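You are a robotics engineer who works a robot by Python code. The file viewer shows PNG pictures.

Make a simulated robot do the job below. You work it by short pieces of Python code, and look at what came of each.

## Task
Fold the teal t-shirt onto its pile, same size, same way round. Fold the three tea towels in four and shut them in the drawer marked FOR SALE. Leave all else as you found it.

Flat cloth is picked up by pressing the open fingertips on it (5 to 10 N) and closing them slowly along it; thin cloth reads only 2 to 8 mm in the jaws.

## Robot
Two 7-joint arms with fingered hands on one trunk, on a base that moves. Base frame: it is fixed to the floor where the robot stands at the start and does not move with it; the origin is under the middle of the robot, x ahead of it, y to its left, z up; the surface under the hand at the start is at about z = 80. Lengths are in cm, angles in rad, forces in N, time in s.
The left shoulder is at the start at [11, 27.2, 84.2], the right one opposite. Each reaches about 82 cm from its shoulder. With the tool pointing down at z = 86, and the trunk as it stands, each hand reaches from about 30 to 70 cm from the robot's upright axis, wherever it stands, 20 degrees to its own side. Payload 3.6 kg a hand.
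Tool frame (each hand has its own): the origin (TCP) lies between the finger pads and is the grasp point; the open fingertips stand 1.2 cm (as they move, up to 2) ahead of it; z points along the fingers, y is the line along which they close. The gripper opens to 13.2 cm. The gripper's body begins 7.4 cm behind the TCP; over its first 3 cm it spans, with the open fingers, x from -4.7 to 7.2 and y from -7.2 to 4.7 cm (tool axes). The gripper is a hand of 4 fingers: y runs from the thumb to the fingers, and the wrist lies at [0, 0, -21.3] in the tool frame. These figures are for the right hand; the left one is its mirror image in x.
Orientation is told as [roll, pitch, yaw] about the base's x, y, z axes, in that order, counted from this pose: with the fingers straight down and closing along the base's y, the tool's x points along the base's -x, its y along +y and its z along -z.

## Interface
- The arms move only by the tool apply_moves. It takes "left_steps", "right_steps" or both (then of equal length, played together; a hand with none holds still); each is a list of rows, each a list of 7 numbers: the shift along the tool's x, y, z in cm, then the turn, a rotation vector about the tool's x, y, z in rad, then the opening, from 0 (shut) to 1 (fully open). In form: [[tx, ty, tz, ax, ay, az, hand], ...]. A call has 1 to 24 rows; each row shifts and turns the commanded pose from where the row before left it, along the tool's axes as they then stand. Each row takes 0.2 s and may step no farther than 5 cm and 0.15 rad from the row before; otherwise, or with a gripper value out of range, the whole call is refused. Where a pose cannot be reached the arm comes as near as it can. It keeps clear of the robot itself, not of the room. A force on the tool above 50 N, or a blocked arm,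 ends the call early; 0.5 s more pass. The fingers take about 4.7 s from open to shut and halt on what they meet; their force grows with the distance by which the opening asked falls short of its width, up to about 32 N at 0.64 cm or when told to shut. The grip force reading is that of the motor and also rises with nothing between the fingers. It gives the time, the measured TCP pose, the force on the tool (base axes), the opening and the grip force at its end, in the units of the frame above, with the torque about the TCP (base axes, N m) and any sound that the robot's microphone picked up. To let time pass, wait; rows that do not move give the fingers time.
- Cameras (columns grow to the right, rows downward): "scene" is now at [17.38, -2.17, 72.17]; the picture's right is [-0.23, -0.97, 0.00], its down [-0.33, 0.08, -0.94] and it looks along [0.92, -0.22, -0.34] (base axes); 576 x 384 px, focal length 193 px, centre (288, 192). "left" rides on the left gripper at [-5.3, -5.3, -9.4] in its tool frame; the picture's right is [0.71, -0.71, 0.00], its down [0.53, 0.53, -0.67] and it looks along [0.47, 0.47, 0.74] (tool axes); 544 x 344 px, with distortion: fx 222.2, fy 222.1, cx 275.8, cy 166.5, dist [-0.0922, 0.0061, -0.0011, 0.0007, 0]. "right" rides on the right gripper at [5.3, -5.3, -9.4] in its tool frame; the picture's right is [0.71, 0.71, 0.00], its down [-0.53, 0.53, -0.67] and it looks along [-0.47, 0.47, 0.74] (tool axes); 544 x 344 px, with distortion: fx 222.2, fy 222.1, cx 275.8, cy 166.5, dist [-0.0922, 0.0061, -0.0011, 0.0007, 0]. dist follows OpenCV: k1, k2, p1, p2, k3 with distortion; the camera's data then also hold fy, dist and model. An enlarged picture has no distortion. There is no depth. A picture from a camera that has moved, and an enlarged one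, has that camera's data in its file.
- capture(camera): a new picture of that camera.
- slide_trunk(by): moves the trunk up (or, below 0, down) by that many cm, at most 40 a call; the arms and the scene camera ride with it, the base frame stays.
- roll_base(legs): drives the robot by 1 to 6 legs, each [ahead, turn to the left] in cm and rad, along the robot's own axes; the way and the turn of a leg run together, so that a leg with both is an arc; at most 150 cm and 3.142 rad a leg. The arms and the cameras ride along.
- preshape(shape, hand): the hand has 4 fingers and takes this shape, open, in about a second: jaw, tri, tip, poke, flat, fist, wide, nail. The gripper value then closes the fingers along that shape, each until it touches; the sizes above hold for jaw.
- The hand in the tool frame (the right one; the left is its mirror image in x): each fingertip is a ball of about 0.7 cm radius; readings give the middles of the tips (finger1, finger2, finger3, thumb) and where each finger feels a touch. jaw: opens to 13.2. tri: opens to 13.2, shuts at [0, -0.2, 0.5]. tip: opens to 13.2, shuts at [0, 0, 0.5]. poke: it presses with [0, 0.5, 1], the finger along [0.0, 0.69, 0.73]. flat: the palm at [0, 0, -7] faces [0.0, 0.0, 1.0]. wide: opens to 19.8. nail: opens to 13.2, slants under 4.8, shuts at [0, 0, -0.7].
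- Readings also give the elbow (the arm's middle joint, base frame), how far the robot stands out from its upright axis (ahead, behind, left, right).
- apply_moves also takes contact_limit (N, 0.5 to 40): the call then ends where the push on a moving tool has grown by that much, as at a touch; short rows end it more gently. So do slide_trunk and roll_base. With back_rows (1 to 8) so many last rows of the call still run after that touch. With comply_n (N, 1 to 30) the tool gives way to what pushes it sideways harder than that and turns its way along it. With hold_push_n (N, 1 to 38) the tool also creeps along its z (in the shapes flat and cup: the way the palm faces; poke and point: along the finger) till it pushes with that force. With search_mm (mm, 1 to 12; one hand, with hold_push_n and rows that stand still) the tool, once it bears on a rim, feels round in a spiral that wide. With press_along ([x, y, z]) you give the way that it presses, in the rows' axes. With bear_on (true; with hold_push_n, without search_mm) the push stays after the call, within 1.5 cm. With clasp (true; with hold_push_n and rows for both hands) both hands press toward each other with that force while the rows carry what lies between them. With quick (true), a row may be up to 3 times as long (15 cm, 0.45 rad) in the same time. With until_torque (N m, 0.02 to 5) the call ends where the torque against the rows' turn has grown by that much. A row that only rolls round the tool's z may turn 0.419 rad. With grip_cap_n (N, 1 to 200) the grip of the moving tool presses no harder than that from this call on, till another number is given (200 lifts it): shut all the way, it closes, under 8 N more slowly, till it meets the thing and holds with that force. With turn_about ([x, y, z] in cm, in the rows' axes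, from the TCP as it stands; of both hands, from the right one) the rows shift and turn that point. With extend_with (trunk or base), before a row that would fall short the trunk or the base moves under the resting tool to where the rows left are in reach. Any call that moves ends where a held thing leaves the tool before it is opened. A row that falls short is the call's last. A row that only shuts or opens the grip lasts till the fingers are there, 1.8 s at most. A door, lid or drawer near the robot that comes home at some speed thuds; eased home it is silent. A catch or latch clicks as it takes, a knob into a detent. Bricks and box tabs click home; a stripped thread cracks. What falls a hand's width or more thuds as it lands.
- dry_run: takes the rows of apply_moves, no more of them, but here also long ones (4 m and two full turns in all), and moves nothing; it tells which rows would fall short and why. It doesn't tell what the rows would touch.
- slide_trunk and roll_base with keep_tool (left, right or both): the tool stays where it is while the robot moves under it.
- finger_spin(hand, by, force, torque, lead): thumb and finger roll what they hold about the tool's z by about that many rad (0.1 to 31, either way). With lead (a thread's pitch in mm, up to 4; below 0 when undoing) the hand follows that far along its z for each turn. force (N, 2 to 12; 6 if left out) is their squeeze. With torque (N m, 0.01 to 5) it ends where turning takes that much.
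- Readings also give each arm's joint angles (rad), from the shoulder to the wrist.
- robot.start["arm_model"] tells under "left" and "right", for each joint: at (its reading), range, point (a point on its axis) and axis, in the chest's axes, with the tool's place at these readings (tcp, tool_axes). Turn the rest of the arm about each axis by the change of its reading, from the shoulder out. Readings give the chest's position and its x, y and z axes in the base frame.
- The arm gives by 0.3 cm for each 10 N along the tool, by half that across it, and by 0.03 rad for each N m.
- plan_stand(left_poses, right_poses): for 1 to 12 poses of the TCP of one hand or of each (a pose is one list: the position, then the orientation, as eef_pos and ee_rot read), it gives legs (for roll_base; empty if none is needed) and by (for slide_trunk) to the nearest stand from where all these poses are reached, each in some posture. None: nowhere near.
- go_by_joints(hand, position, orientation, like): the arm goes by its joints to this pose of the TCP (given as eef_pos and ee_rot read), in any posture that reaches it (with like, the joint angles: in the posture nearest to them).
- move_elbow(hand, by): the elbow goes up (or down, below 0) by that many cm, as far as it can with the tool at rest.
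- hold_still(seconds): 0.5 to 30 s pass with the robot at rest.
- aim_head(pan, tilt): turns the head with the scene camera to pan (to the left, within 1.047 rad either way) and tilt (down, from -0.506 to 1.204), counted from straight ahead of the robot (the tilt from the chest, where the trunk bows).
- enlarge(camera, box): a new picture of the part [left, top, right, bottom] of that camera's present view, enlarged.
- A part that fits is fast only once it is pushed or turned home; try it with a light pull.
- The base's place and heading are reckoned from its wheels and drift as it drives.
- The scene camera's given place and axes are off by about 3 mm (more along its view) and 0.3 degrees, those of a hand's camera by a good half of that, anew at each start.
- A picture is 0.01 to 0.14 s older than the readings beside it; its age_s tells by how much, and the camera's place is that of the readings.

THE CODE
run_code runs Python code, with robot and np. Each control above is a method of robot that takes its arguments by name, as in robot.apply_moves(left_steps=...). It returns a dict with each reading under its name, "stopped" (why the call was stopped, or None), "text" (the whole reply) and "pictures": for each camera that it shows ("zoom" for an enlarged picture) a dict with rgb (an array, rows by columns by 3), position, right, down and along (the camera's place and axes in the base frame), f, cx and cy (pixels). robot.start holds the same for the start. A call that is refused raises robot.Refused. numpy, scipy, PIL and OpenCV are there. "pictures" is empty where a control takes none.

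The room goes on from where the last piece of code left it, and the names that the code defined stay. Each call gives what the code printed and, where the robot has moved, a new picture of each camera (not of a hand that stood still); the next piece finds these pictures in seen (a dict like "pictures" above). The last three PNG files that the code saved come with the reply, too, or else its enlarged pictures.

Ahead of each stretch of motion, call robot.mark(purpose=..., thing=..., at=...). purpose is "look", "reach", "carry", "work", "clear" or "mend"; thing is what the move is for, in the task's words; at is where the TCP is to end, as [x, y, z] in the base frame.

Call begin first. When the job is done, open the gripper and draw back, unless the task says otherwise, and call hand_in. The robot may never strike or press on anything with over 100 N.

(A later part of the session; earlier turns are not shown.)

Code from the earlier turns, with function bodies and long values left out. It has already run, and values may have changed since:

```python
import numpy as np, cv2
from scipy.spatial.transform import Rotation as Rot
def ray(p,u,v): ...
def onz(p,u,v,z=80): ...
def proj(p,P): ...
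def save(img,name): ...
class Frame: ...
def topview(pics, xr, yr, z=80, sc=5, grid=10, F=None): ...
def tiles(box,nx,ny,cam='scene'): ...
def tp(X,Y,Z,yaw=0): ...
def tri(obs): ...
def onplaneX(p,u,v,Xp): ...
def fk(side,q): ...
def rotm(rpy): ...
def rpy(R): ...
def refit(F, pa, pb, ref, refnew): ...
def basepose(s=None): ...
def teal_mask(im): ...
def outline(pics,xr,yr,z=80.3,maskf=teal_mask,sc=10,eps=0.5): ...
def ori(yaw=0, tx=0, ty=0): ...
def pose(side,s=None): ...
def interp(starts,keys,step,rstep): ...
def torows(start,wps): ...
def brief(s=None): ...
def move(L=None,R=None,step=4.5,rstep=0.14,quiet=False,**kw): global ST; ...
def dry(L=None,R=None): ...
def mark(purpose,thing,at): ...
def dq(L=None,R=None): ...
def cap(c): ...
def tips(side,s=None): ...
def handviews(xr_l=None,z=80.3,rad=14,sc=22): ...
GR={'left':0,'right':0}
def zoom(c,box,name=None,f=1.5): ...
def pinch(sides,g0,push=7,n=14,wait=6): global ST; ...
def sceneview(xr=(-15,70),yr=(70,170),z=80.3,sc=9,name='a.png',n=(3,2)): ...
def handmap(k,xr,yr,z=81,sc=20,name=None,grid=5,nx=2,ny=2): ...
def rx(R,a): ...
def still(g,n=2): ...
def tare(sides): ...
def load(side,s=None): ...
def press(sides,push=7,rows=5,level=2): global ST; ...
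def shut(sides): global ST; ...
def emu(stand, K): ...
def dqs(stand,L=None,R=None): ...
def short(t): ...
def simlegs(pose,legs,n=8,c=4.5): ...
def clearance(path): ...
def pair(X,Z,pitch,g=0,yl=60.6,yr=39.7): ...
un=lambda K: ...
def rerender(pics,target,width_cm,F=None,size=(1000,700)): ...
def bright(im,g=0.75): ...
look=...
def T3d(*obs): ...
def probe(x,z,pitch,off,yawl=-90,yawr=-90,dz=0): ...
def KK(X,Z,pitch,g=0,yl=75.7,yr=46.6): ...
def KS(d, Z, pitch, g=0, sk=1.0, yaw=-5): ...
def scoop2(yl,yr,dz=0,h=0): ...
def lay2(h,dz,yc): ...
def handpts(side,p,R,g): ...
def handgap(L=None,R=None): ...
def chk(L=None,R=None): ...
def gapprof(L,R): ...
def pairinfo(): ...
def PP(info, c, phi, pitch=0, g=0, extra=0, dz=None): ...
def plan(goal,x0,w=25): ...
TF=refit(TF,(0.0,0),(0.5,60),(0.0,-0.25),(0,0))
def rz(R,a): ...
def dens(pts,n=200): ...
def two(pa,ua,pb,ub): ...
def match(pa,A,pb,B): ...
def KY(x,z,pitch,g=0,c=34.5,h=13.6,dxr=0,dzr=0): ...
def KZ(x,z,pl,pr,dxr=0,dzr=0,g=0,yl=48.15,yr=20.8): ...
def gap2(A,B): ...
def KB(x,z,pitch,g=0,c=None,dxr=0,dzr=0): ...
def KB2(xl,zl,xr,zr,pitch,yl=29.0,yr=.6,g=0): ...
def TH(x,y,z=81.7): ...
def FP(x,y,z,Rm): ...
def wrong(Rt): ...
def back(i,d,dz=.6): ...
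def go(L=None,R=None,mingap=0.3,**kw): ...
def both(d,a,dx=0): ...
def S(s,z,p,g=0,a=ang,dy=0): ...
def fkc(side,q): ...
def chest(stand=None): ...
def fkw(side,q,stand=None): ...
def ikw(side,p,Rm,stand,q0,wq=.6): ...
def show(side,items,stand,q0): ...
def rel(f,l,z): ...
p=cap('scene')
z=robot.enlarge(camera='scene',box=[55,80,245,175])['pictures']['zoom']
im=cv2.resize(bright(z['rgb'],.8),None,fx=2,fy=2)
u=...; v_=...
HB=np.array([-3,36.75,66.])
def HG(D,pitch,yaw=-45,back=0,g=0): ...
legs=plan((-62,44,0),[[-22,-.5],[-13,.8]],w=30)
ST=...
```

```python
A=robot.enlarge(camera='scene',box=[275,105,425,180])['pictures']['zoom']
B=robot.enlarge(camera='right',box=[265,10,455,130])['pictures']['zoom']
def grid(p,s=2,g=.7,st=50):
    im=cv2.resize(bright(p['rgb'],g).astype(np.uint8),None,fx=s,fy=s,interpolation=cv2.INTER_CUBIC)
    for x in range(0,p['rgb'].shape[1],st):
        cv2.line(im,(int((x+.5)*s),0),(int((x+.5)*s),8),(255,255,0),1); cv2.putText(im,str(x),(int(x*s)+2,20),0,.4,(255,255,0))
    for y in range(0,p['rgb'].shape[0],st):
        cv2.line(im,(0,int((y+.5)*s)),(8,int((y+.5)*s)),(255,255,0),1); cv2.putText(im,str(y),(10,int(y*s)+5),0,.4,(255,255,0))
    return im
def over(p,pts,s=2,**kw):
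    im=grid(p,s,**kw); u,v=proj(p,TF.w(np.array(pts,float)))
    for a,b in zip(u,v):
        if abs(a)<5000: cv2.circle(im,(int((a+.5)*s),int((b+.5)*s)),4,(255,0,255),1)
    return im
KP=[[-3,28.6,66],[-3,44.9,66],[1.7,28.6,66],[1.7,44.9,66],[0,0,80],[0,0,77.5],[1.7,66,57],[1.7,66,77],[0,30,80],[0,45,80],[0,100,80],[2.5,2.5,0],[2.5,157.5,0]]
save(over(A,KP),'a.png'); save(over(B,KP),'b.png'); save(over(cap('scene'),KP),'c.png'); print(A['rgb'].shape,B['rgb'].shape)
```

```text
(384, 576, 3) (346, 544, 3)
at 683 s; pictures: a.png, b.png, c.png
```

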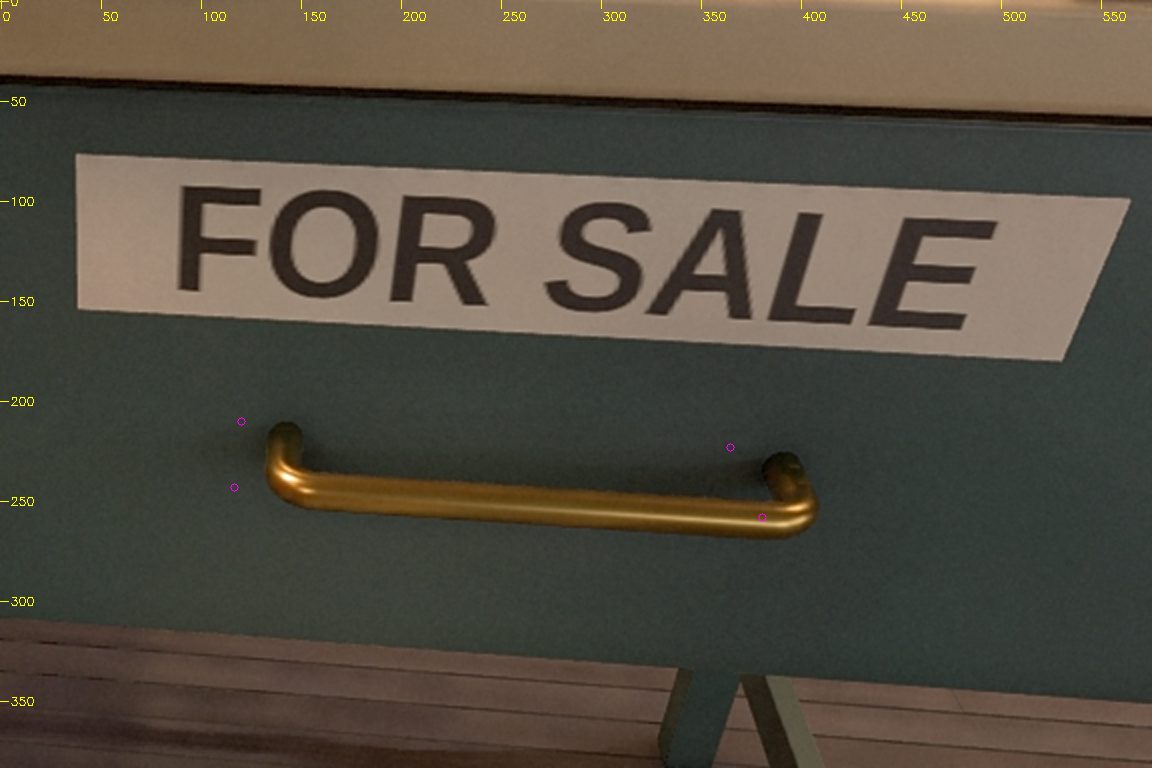

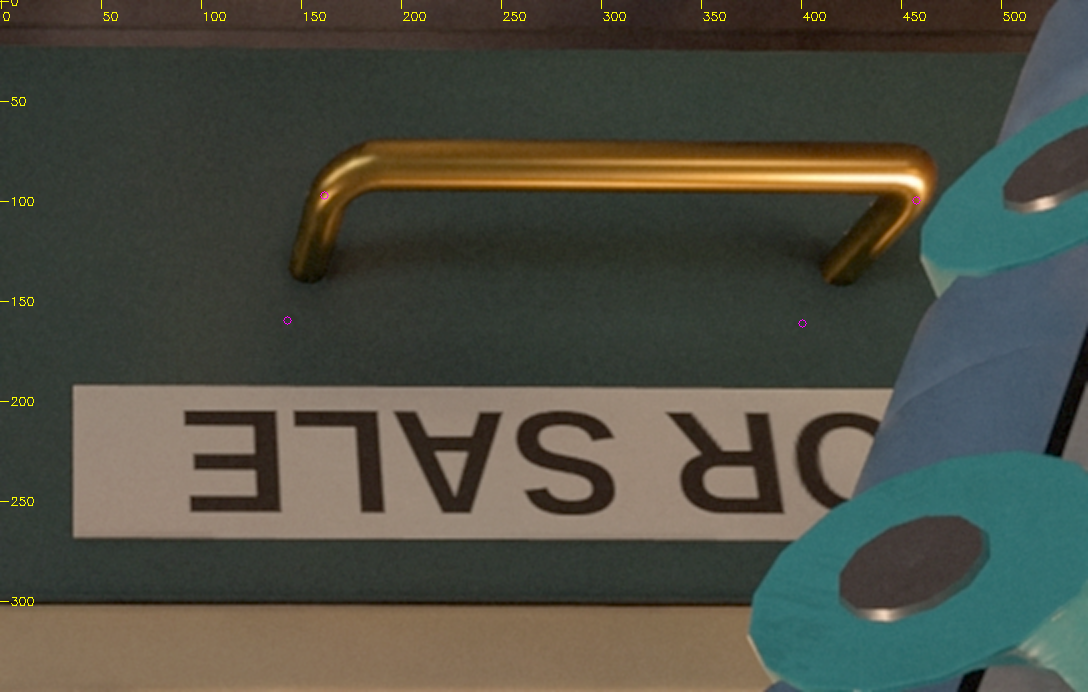

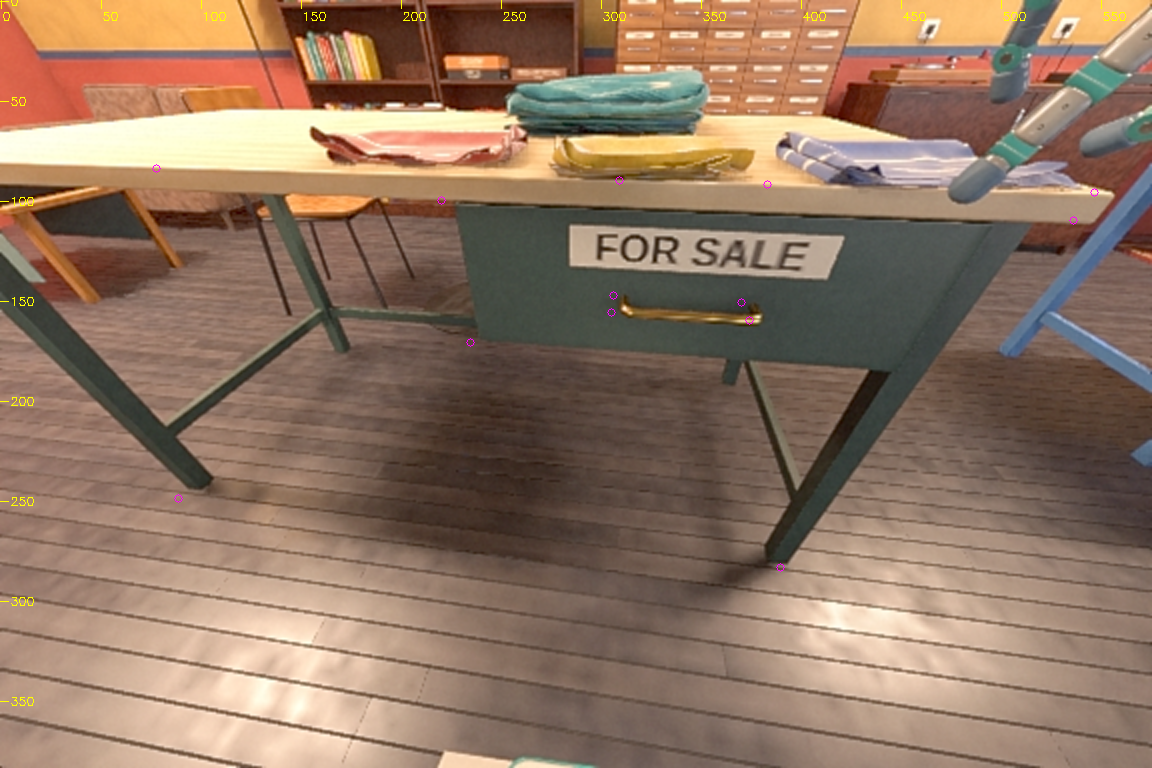

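```python
T3d((A,143,219),(B,420,134)); T3d((A,390,235),(B,154,134))
T3d((A,531,180),(B,36.5,192.5)); T3d((A,565,99),(B,36.5,268.5))
match(A,[(180,247),(270,253),(370,258)],B,[(185,81),(300,82),(450,83.5)])
z1=robot.enlarge(camera='scene',box=[145,40,275,100])['pictures']['zoom']
z2=robot.enlarge(camera='scene',box=[265,45,385,100])['pictures']['zoom']
z3=robot.enlarge(camera='scene',box=[380,50,480,105])['pictures']['zoom']
save(grid(z1),'a.png'); save(grid(z2),'b.png'); save(grid(z3),'c.png')
```

```text
[-1.91 43.36 67.23] [0. 0.]
[-2.06 28.26 67.3 ] [0.17 0.17]
[-2.46 21.72 71.37] [0.14 0.14]
[-2.47 21.72 75.86] [0.08 0.08]
(180, 247) [-5.1 41.1 67.1] err 0.00 [419.  83.] range [-4.5 41.  66.8] [-5.7 41.1 67.5]
(270, 253) [-5.  35.7 67. ] err 0.01 [313.  82.] range [-4.4 35.6 66.7] [-5.6 35.8 67.3]
(370, 258) [-5.1 30.  67.1] err 0.01 [201.  81.] range [-4.5 29.8 66.8] [-5.8 30.2 67.5]
at 683 s; pictures: a.png, b.png, c.png
```

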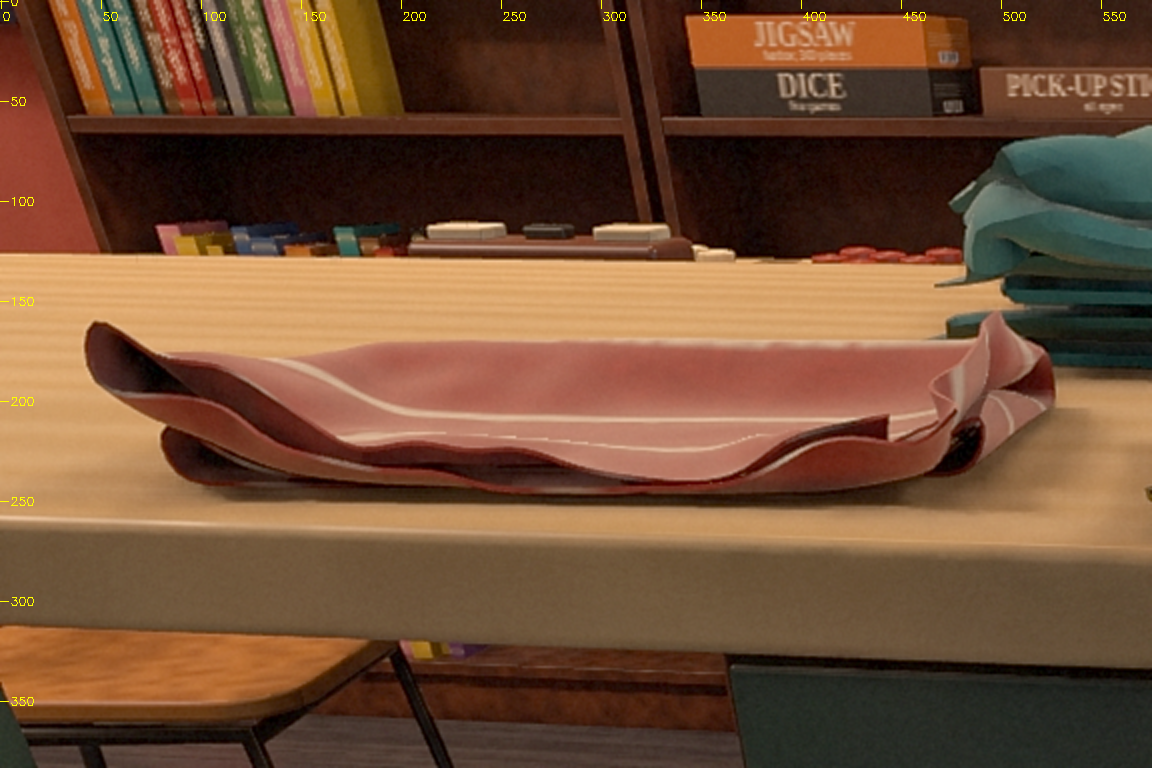

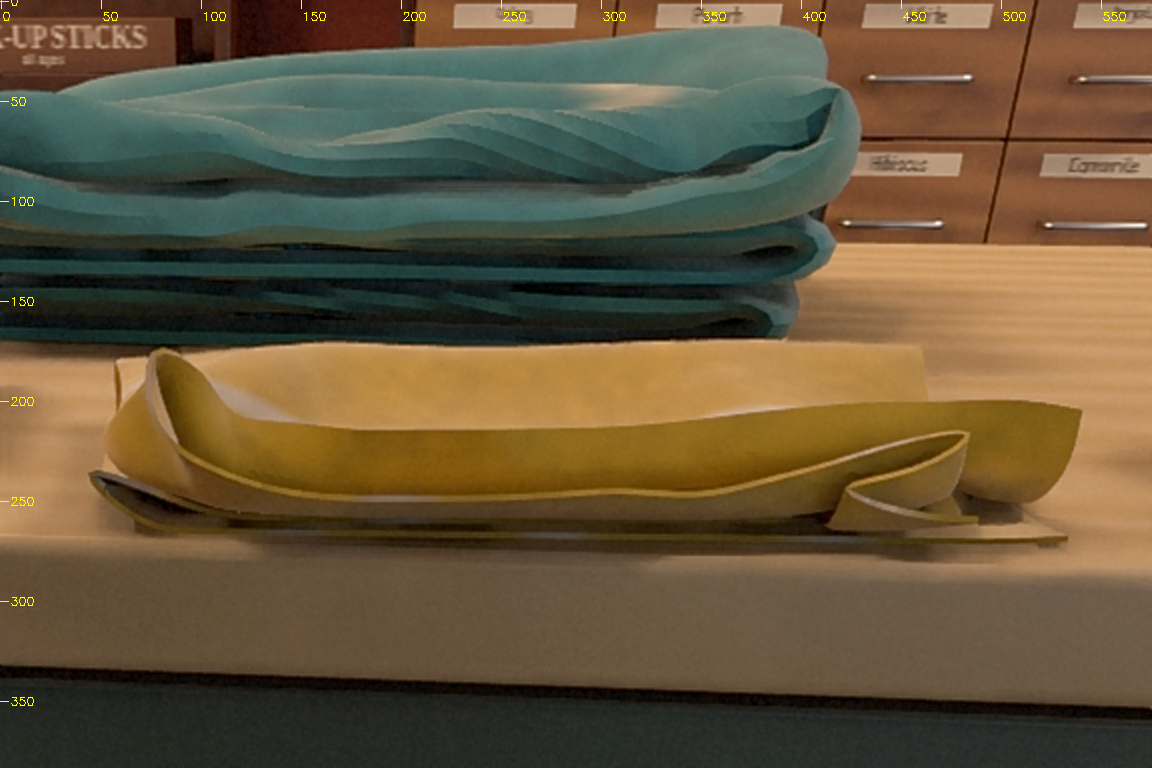

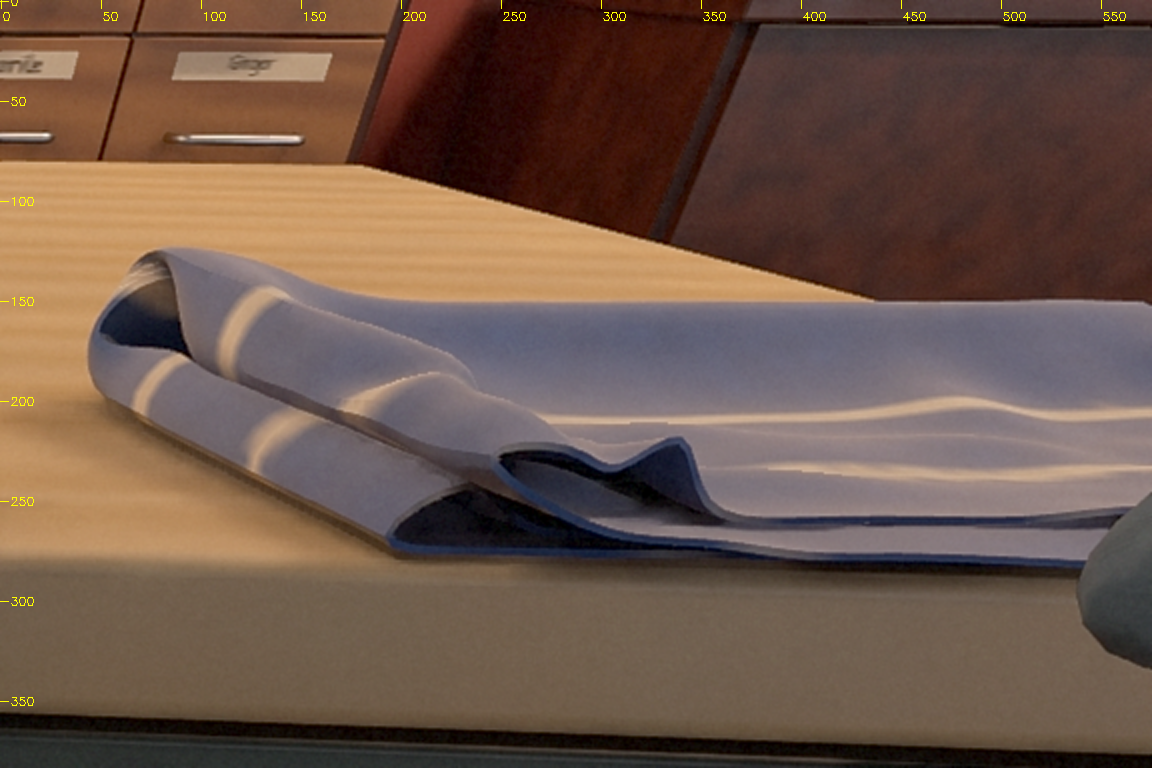

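```python
HB=np.array([-4.5,36.0,66.8])
mark('reach','drawer marked FOR SALE',HB)
ST=robot.preshape(shape='jaw',hand='right'); GR['right']=1.0
R=[HG(0,45,-45,11,.5)]
t=short(dq(None,R)); print(t)
if t=='OK':
    move(None,R,step=3,rstep=.1)
    B2=cap('right'); print(ST['right_fingertips'])
    save(grid(B2),'a.png')
```

```text
OK
L [-16.62  73.29  95.08] z [ 0.  0. -1.] y [-0.02  1.    0.  ] F [0.  0.  0.3] w 5.32 gf 0.1 q [ 1.45  1.2  -0.82  1.8   1.75 -1.92  2.53]
R [-11.75  35.93  74.04] z [ 0.71 -0.01 -0.71] y [0.5  0.71 0.5 ] F [ 1.22  0.47 -0.6 ] w 6.12 gf 0.0 q [ 1.2   0.57 -1.3   2.    0.4  -1.63  0.85]
base [-61.91  42.93   0.02] chest z 100.9 t 685.7 stopped None
   > right joints allow a turn about the tool's z of: [3.142, -4.189]
[[3.48, 0.07, 0.51], [-0.04, 3.63, 0.53], [-3.58, -0.02, 0.49], [0.06, -3.77, 0.48]]
at 686 s; pictures: scene, right, a.png
```

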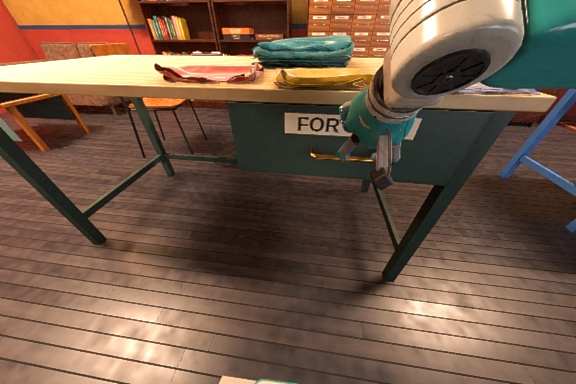

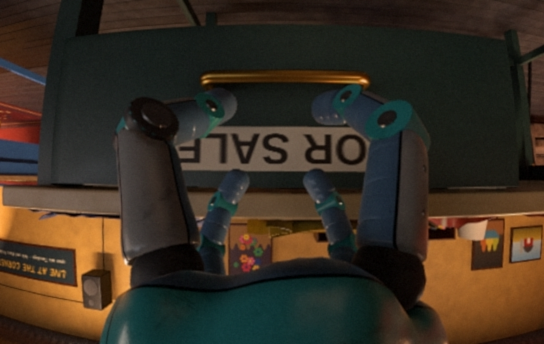

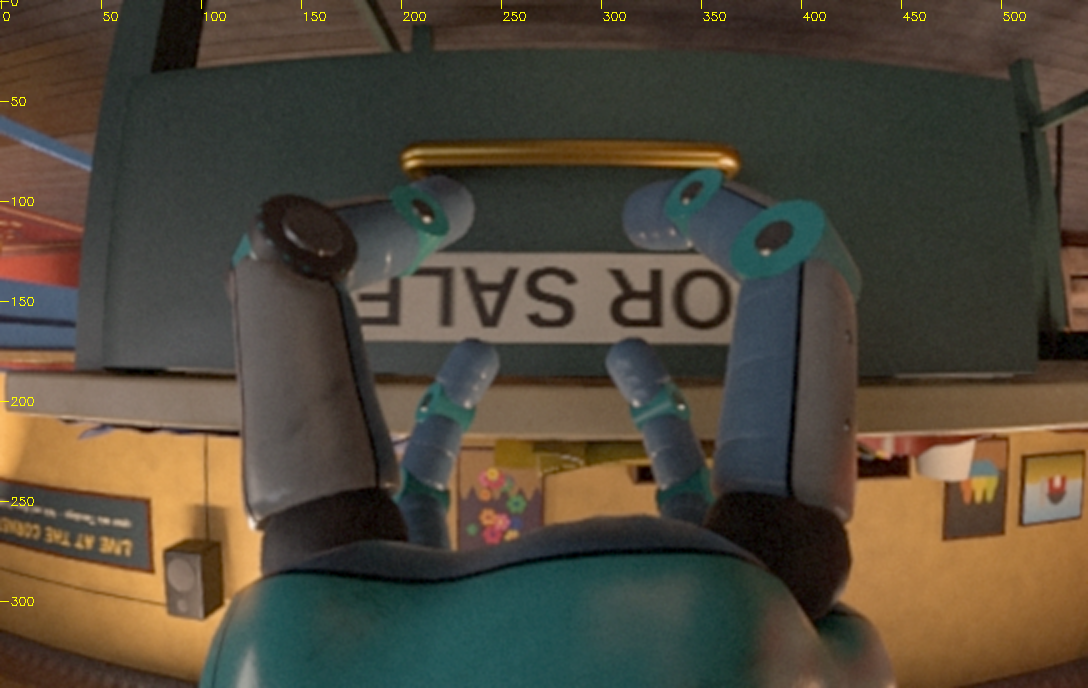

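```python
match(B2,[(225,76.5),(284,76),(345,77.5)],B,[(165,81),(300,82),(460,83.5)])
Z2=robot.enlarge(camera='right',box=[170,50,400,200])['pictures']['zoom']
save(grid(Z2),'a.png')
T3d((B2,339,127),(B,415,194)) if False else None
```

```text
(225, 76.5) [-3.9 31.2 65.8] err 0.02 [214.  81.] range [-3.3 31.  65.5] [-4.3 31.3 66. ]
(284, 76) [-3.8 36.7 65.8] err 0.02 [316.  82.] range [-3.4 36.7 65.6] [-4.3 36.7 66. ]
(345, 77.5) [-3.9 42.4 65.9] err 0.01 [424.  83.] range [-3.6 42.5 65.7] [-4.3 42.3 66.1]
at 686 s; pictures: a.png
```

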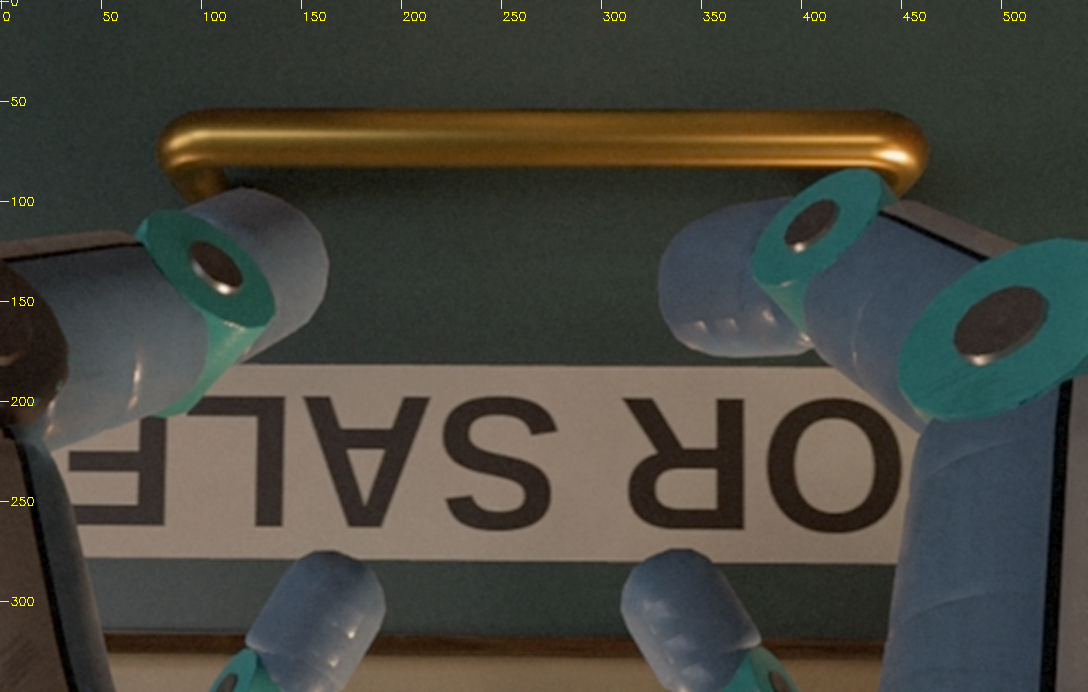

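```python
match(B2,[(250,125.7),(300,126)],B,[(37,192.5),(440,194)])
HB=np.array([-3.85,36.7,65.85])
R=[HG(0,45,-45,5,.32),HG(0,45,-45,.1,.29)]
if short(dq(None,R))=='OK':
    move(None,R[:1],step=3,quiet=True)
    move(None,R[1:],step=1.3,contact_limit=6)
    print(np.round(tips('right'),1))
    save(grid(cap('right')),'a.png')
```

```text
(250, 125.7) [ 0.1 33.1 69.6] err 0.02 [229. 193.] range [ 0.5 33.  69.5] [-0.3 33.2 69.7]
(300, 126) [ 0.  38.6 69.6] err 0.02 [323. 194.] range [ 0.4 38.6 69.5] [-0.4 38.5 69.7]
L [-16.62  73.29  95.06] z [-0.  0. -1.] y [-0.02  1.    0.  ] F [0. 0. 0.] w 5.32 gf 0.2 q [ 1.45  1.2  -0.82  1.8   1.75 -1.92  2.53]
R [-3.48 36.71 65.37] z [ 0.71  0.01 -0.7 ] y [0.49 0.71 0.51] F [ 0.7   0.11 -0.5 ] w 3.8 gf 0.1 q [ 1.15  0.46 -1.36  1.52  0.31 -1.25  0.77]
base [-61.91  42.93   0.02] chest z 100.95 t 689.3 stopped None
   > right joints allow a turn about the tool's z of: [3.142, -3.665]
[[-4.4 38.6 63.7]
 [-1.9 38.6 66.3]
 [-1.8 34.9 66.3]
 [-4.4 34.9 63.7]]
at 689 s; pictures: scene, right, a.png
```

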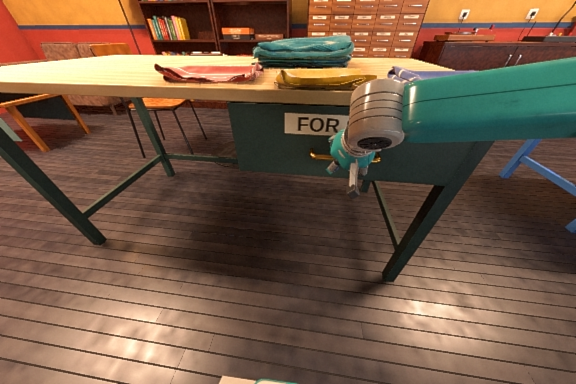

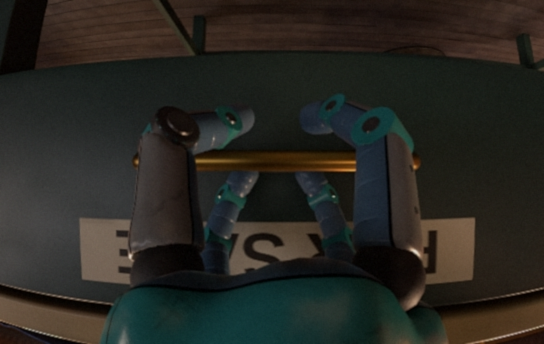

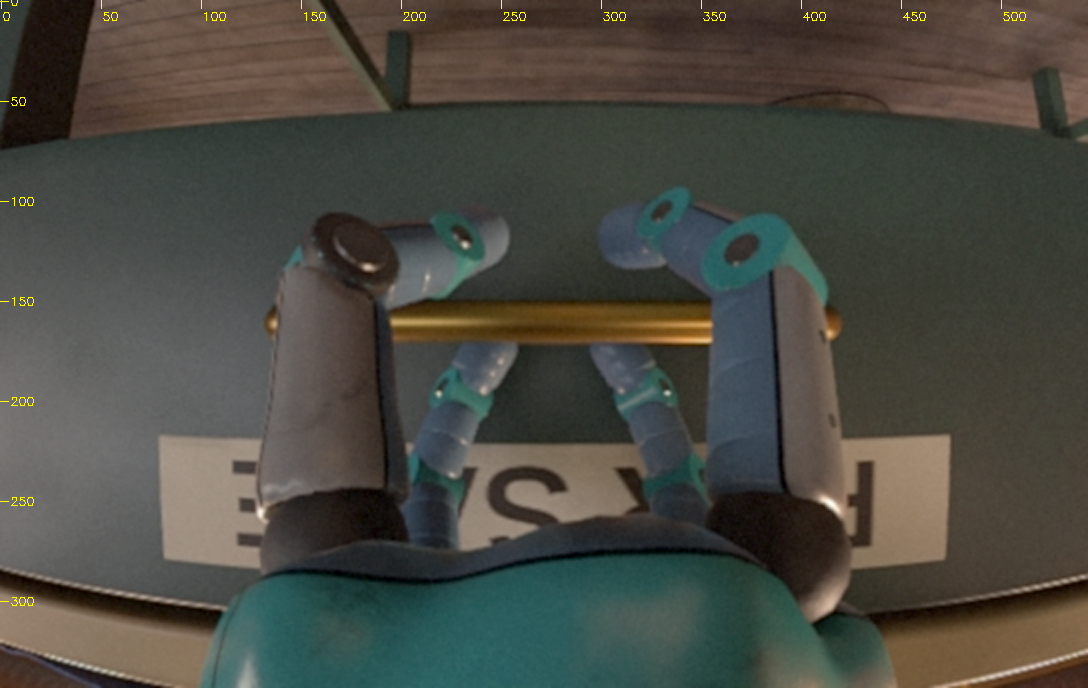

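```python
mark('work','drawer marked FOR SALE',HB+[-28,0,0])
ST=robot.apply_moves(right_steps=still(0,2),grip_cap_n=22); GR['right']=0; brief(); print(ST['right_fingertips'])
p0,Rm0=pose('right'); PIV=Rm0.T@(HB-p0); print('pivot',PIV)
def PULL(D,dp,g=0,back=0):
    Rm=Rot.from_rotvec([0,np.radians(dp),0]).as_matrix()@Rm0
    return (HB+[-D,0,0]-Rm@PIV-Rm[:,2]*back,Rm,g)
print(PULL(28,25)[1][:,2])
move(None,[PULL(3,0)],step=.5,contact_limit=35)
```

```text
L [-16.53  73.29  95.05] z [-0.  0. -1.] y [-0.02  1.    0.  ] F [ 0.18 -0.26  0.1 ] w 5.32 gf 0.1 q [ 1.45  1.2  -0.82  1.8   1.75 -1.92  2.53]
R [-2.94 36.56 65.02] z [ 0.71 -0.   -0.71] y [0.5 0.7 0.5] F [12.15  1.   -1.9 ] w 0.8 gf 21.9 q [ 1.15  0.45 -1.36  1.5   0.32 -1.24  0.77]
base [-61.91  42.93   0.02] chest z 100.95 t 691.8 stopped None
   > right_touch: [-, [0.2, 0.62, -0.09], [-0.67, -0.11, -0.2], -]
   > right joints allow a turn about the tool's z of: [3.142, -3.665]
[[0.34, 0.01, 0.36], [0.02, 0.7, 0.18], [-0.78, 0.01, 0.17], [-0.08, -0.67, 0.41]]
pivot [ 0.14  0.06 -1.23]
[ 0.34 -0.   -0.94]
L [-16.53  73.29  95.03] z [-0.  0. -1.] y [-0.02  1.    0.  ] F [ 0.3 -0.1  0.3] w 5.32 gf 0.1 q [ 1.45  1.2  -0.82  1.8   1.75 -1.92  2.53]
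R [-5.85 36.55 65.06] z [ 0.71 -0.   -0.71] y [0.5 0.7 0.5] F [13.39  1.33 -2.2 ] w 0.8 gf 21.8 q [ 1.12  0.47 -1.37  1.61  0.28 -1.32  0.81]
base [-61.91  42.93   0.02] chest z 100.95 t 693.4 stopped None
   > right_touch: [-, [0.12, 0.61, -0.16], [-0.72, -0.12, -0.17], -]
   > right joints allow a turn about the tool's z of: [3.142, -3.665]
at 693 s; pictures: scene, right
```

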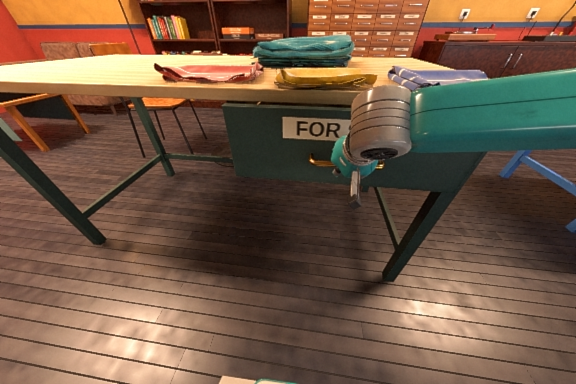

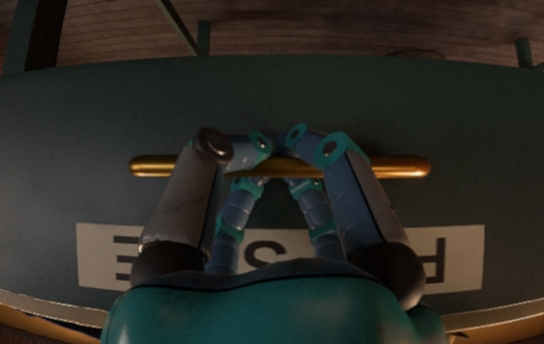

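```python
R=[PULL(5,1),PULL(12,8),PULL(20,17)]
R2=[PULL(24,21),PULL(28.5,26)]
t=short(dq(None,R+R2)); print(t)
if t=='OK':
    move(None,R,step=1.5,rstep=.05)
    if not ST['stopped'] and np.linalg.norm(ST['right_contact_force'])<30:
        move(None,R2,step=.6,rstep=.05,contact_limit=15)
```

```text
OK
L [-16.56  73.31  95.04] z [-0.  0. -1.] y [-0.02  1.    0.  ] F [ 0.1 -0.2  0. ] w 5.32 gf 0.1 q [ 1.45  1.2  -0.82  1.8   1.75 -1.92  2.53]
R [-23.18  36.55  64.97] z [ 0.47  0.   -0.88] y [0.62 0.7  0.34] F [13.16  0.51 -0.4 ] w 0.76 gf 21.9 q [ 1.01  0.49 -1.37  2.08  0.46 -1.7   0.93]
base [-61.91  42.93   0.02] chest z 100.84 t 696.3 stopped None
   > right_touch: [-, -, [-0.62, -0.05, -0.1], -]
   > right joints allow a turn about the tool's z of: [3.142, -4.014]
L [-16.57  73.3   95.05] z [-0.  0. -1.] y [-0.02  1.    0.  ] F [0.14 0.02 0.  ] w 5.32 gf 0.1 q [ 1.45  1.2  -0.82  1.8   1.75 -1.92  2.53]
R [-31.91  36.57  64.84] z [ 0.32 -0.   -0.95] y [0.67 0.71 0.23] F [13.74 -0.05 -0.4 ] w 0.76 gf 22.3 q [ 0.93  0.44 -1.38  2.23  0.55 -1.85  1.03]
base [-61.91  42.93   0.02] chest z 100.93 t 700.2 stopped None
   > right_touch: [-, -, [-0.69, -0.08, -0.16], -]
   > right joints allow a turn about the tool's z of: [2.269, -4.189]
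at 700 s; pictures: scene, right
```

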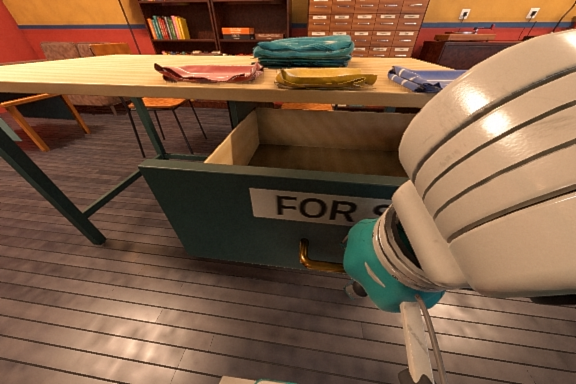

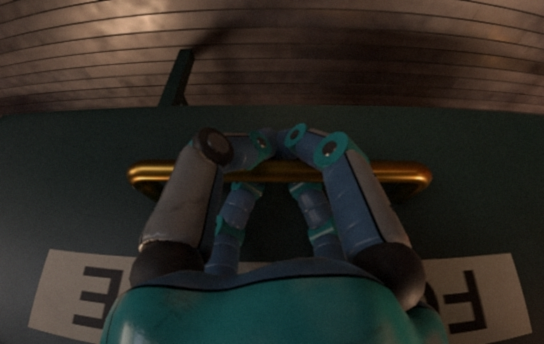

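```python
p1,Rm1=pose('right')
R=[(p1+[-.5,0,0]-Rm1[:,2]*3,Rm1,.26),(p1+[-1.5,-4,9],ori(-45,15,0),.3),(np.array([-31,22,84]),ori(-35,8,0),.41),(np.array([-16,18,92]),ori(0,0,0),.41)]
t=short(dq(None,R)); print(t)
if t=='OK':
    mark('clear','drawer marked FOR SALE',R[-1][0])
    ST=robot.apply_moves(right_steps=still(.26,1),grip_cap_n=200); GR['right']=.26; brief(); print(ST['right_fingertips'])
    move(None,R[:1],step=1,contact_limit=8,quiet=True)
    if not ST['stopped']:
        move(None,R[1:],step=3.5)
    else: brief()
```

```text
r:3, 4:joint 4, 6 at its end (1 is :13.7
at 700 s; pictures: scene
```

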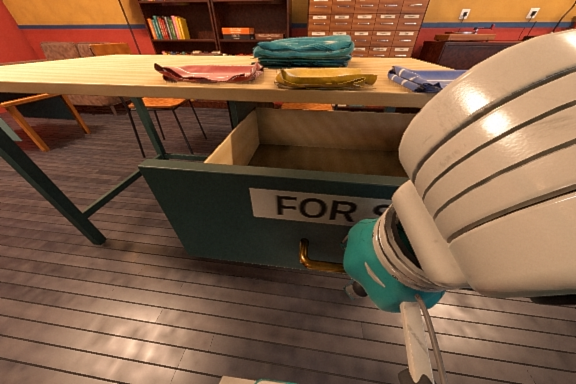

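```python
cands=[[(p1+[-.5,0,0]-Rm1[:,2]*3,Rm1,.26),(np.array([-33.3,37,74]),ori(-45,12,0),.28),(np.array([-32.5,37,80.5]),ori(-40,3,0),.3),(np.array([-24,33,85]),ori(-25,0,0),.41),(np.array([-13,22,90]),ori(0,0,0),.41)],
[(p1+[-.5,0,0]-Rm1[:,2]*3,Rm1,.26),(np.array([-33.3,39,74]),ori(-45,12,0),.28),(np.array([-32.5,41,80.5]),ori(-40,0,0),.3),(np.array([-24,35,85]),ori(-25,0,0),.41),(np.array([-13,22,90]),ori(0,0,0),.41)]]
for R in cands: print(dq(None,R)[:400])
```

```text
every row is in reach
every row is in reach
at 700 s; pictures: scene
```

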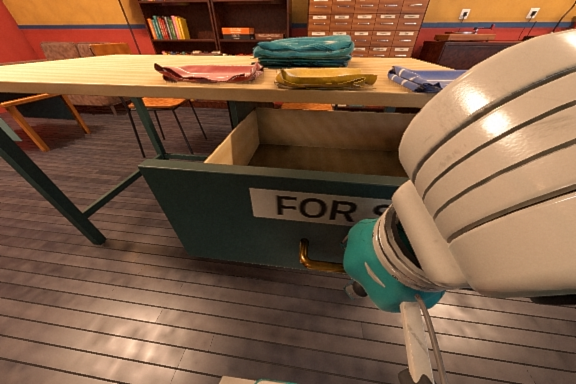

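```python
R=cands[0]
mark('clear','drawer marked FOR SALE',R[-1][0])
ST=robot.apply_moves(right_steps=still(.26,1),grip_cap_n=200); GR['right']=.26; brief(); print(ST['right_fingertips'])
move(None,R[:1],step=1,contact_limit=8,quiet=True)
if not ST['stopped']:
    move(None,R[1:],step=3)
else: brief()
```

```text
L [-16.63  73.3   95.08] z [ 0.  0. -1.] y [-0.02  1.    0.  ] F [ 0.02 -0.14  0.1 ] w 5.32 gf 0.0 q [ 1.45  1.2  -0.82  1.8   1.75 -1.92  2.53]
R [-31.78  36.52  64.79] z [ 0.32 -0.   -0.95] y [0.67 0.71 0.23] F [ 0.92  0.07 -0.4 ] w 3.91 gf 0.0 q [ 0.93  0.44 -1.38  2.23  0.55 -1.84  1.03]
base [-61.91  42.93   0.02] chest z 100.93 t 702.5 stopped None
   > right joints allow a turn about the tool's z of: [2.443, -4.189]
[[2.66, 0.07, 0.64], [0.0, 2.61, 0.51], [-2.55, -0.01, 0.54], [0.01, -2.67, 0.52]]
L [-16.64  73.3   95.06] z [-0.  0. -1.] y [-0.02  1.    0.  ] F [-0.08  0.06  0.3 ] w 5.32 gf 0.1 q [ 1.44  1.2  -0.83  1.8   1.75 -1.91  2.53]
R [-12.9   21.96  89.85] z [-0.01  0.01 -1.  ] y [-0.    1.    0.01] F [ 0.7   0.11 -0.1 ] w 5.36 gf 0.0 q [ 1.51  1.   -1.03  1.72  1.68 -1.76 -0.5 ]
base [-61.91  42.93   0.02] chest z 101.22 t 708.0 stopped None
   > right joints allow a turn about the tool's z of: [3.491, -2.443]
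at 708 s; pictures: scene, right
```

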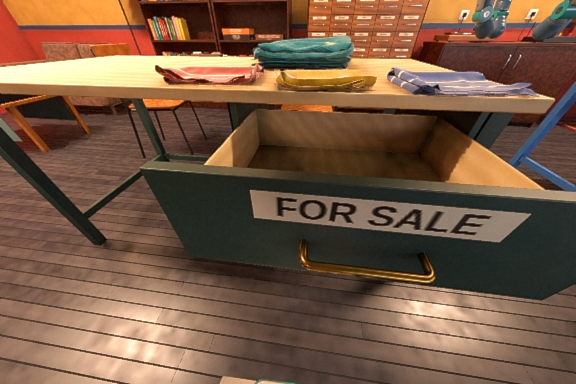

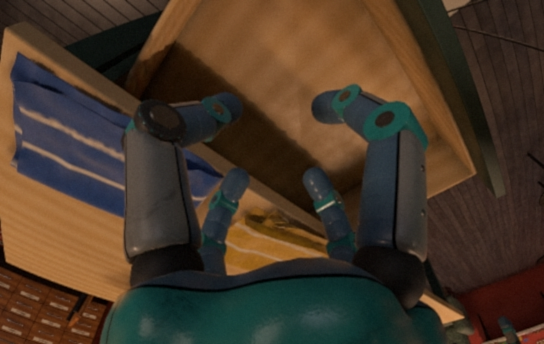

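```python
PS=cap('scene'); PR=cap('right'); PL=cap('left')
ZS=robot.enlarge(camera='scene',box=[130,85,350,215])['pictures']['zoom']
ZS2=robot.enlarge(camera='scene',box=[380,85,576,215])['pictures']['zoom']
save(grid(ZS),'a.png'); save(grid(ZS2),'b.png'); save(np.vstack([grid(PR),grid(PL)]),'c.png')
```

```text
at 708 s; pictures: a.png, b.png, c.png
```

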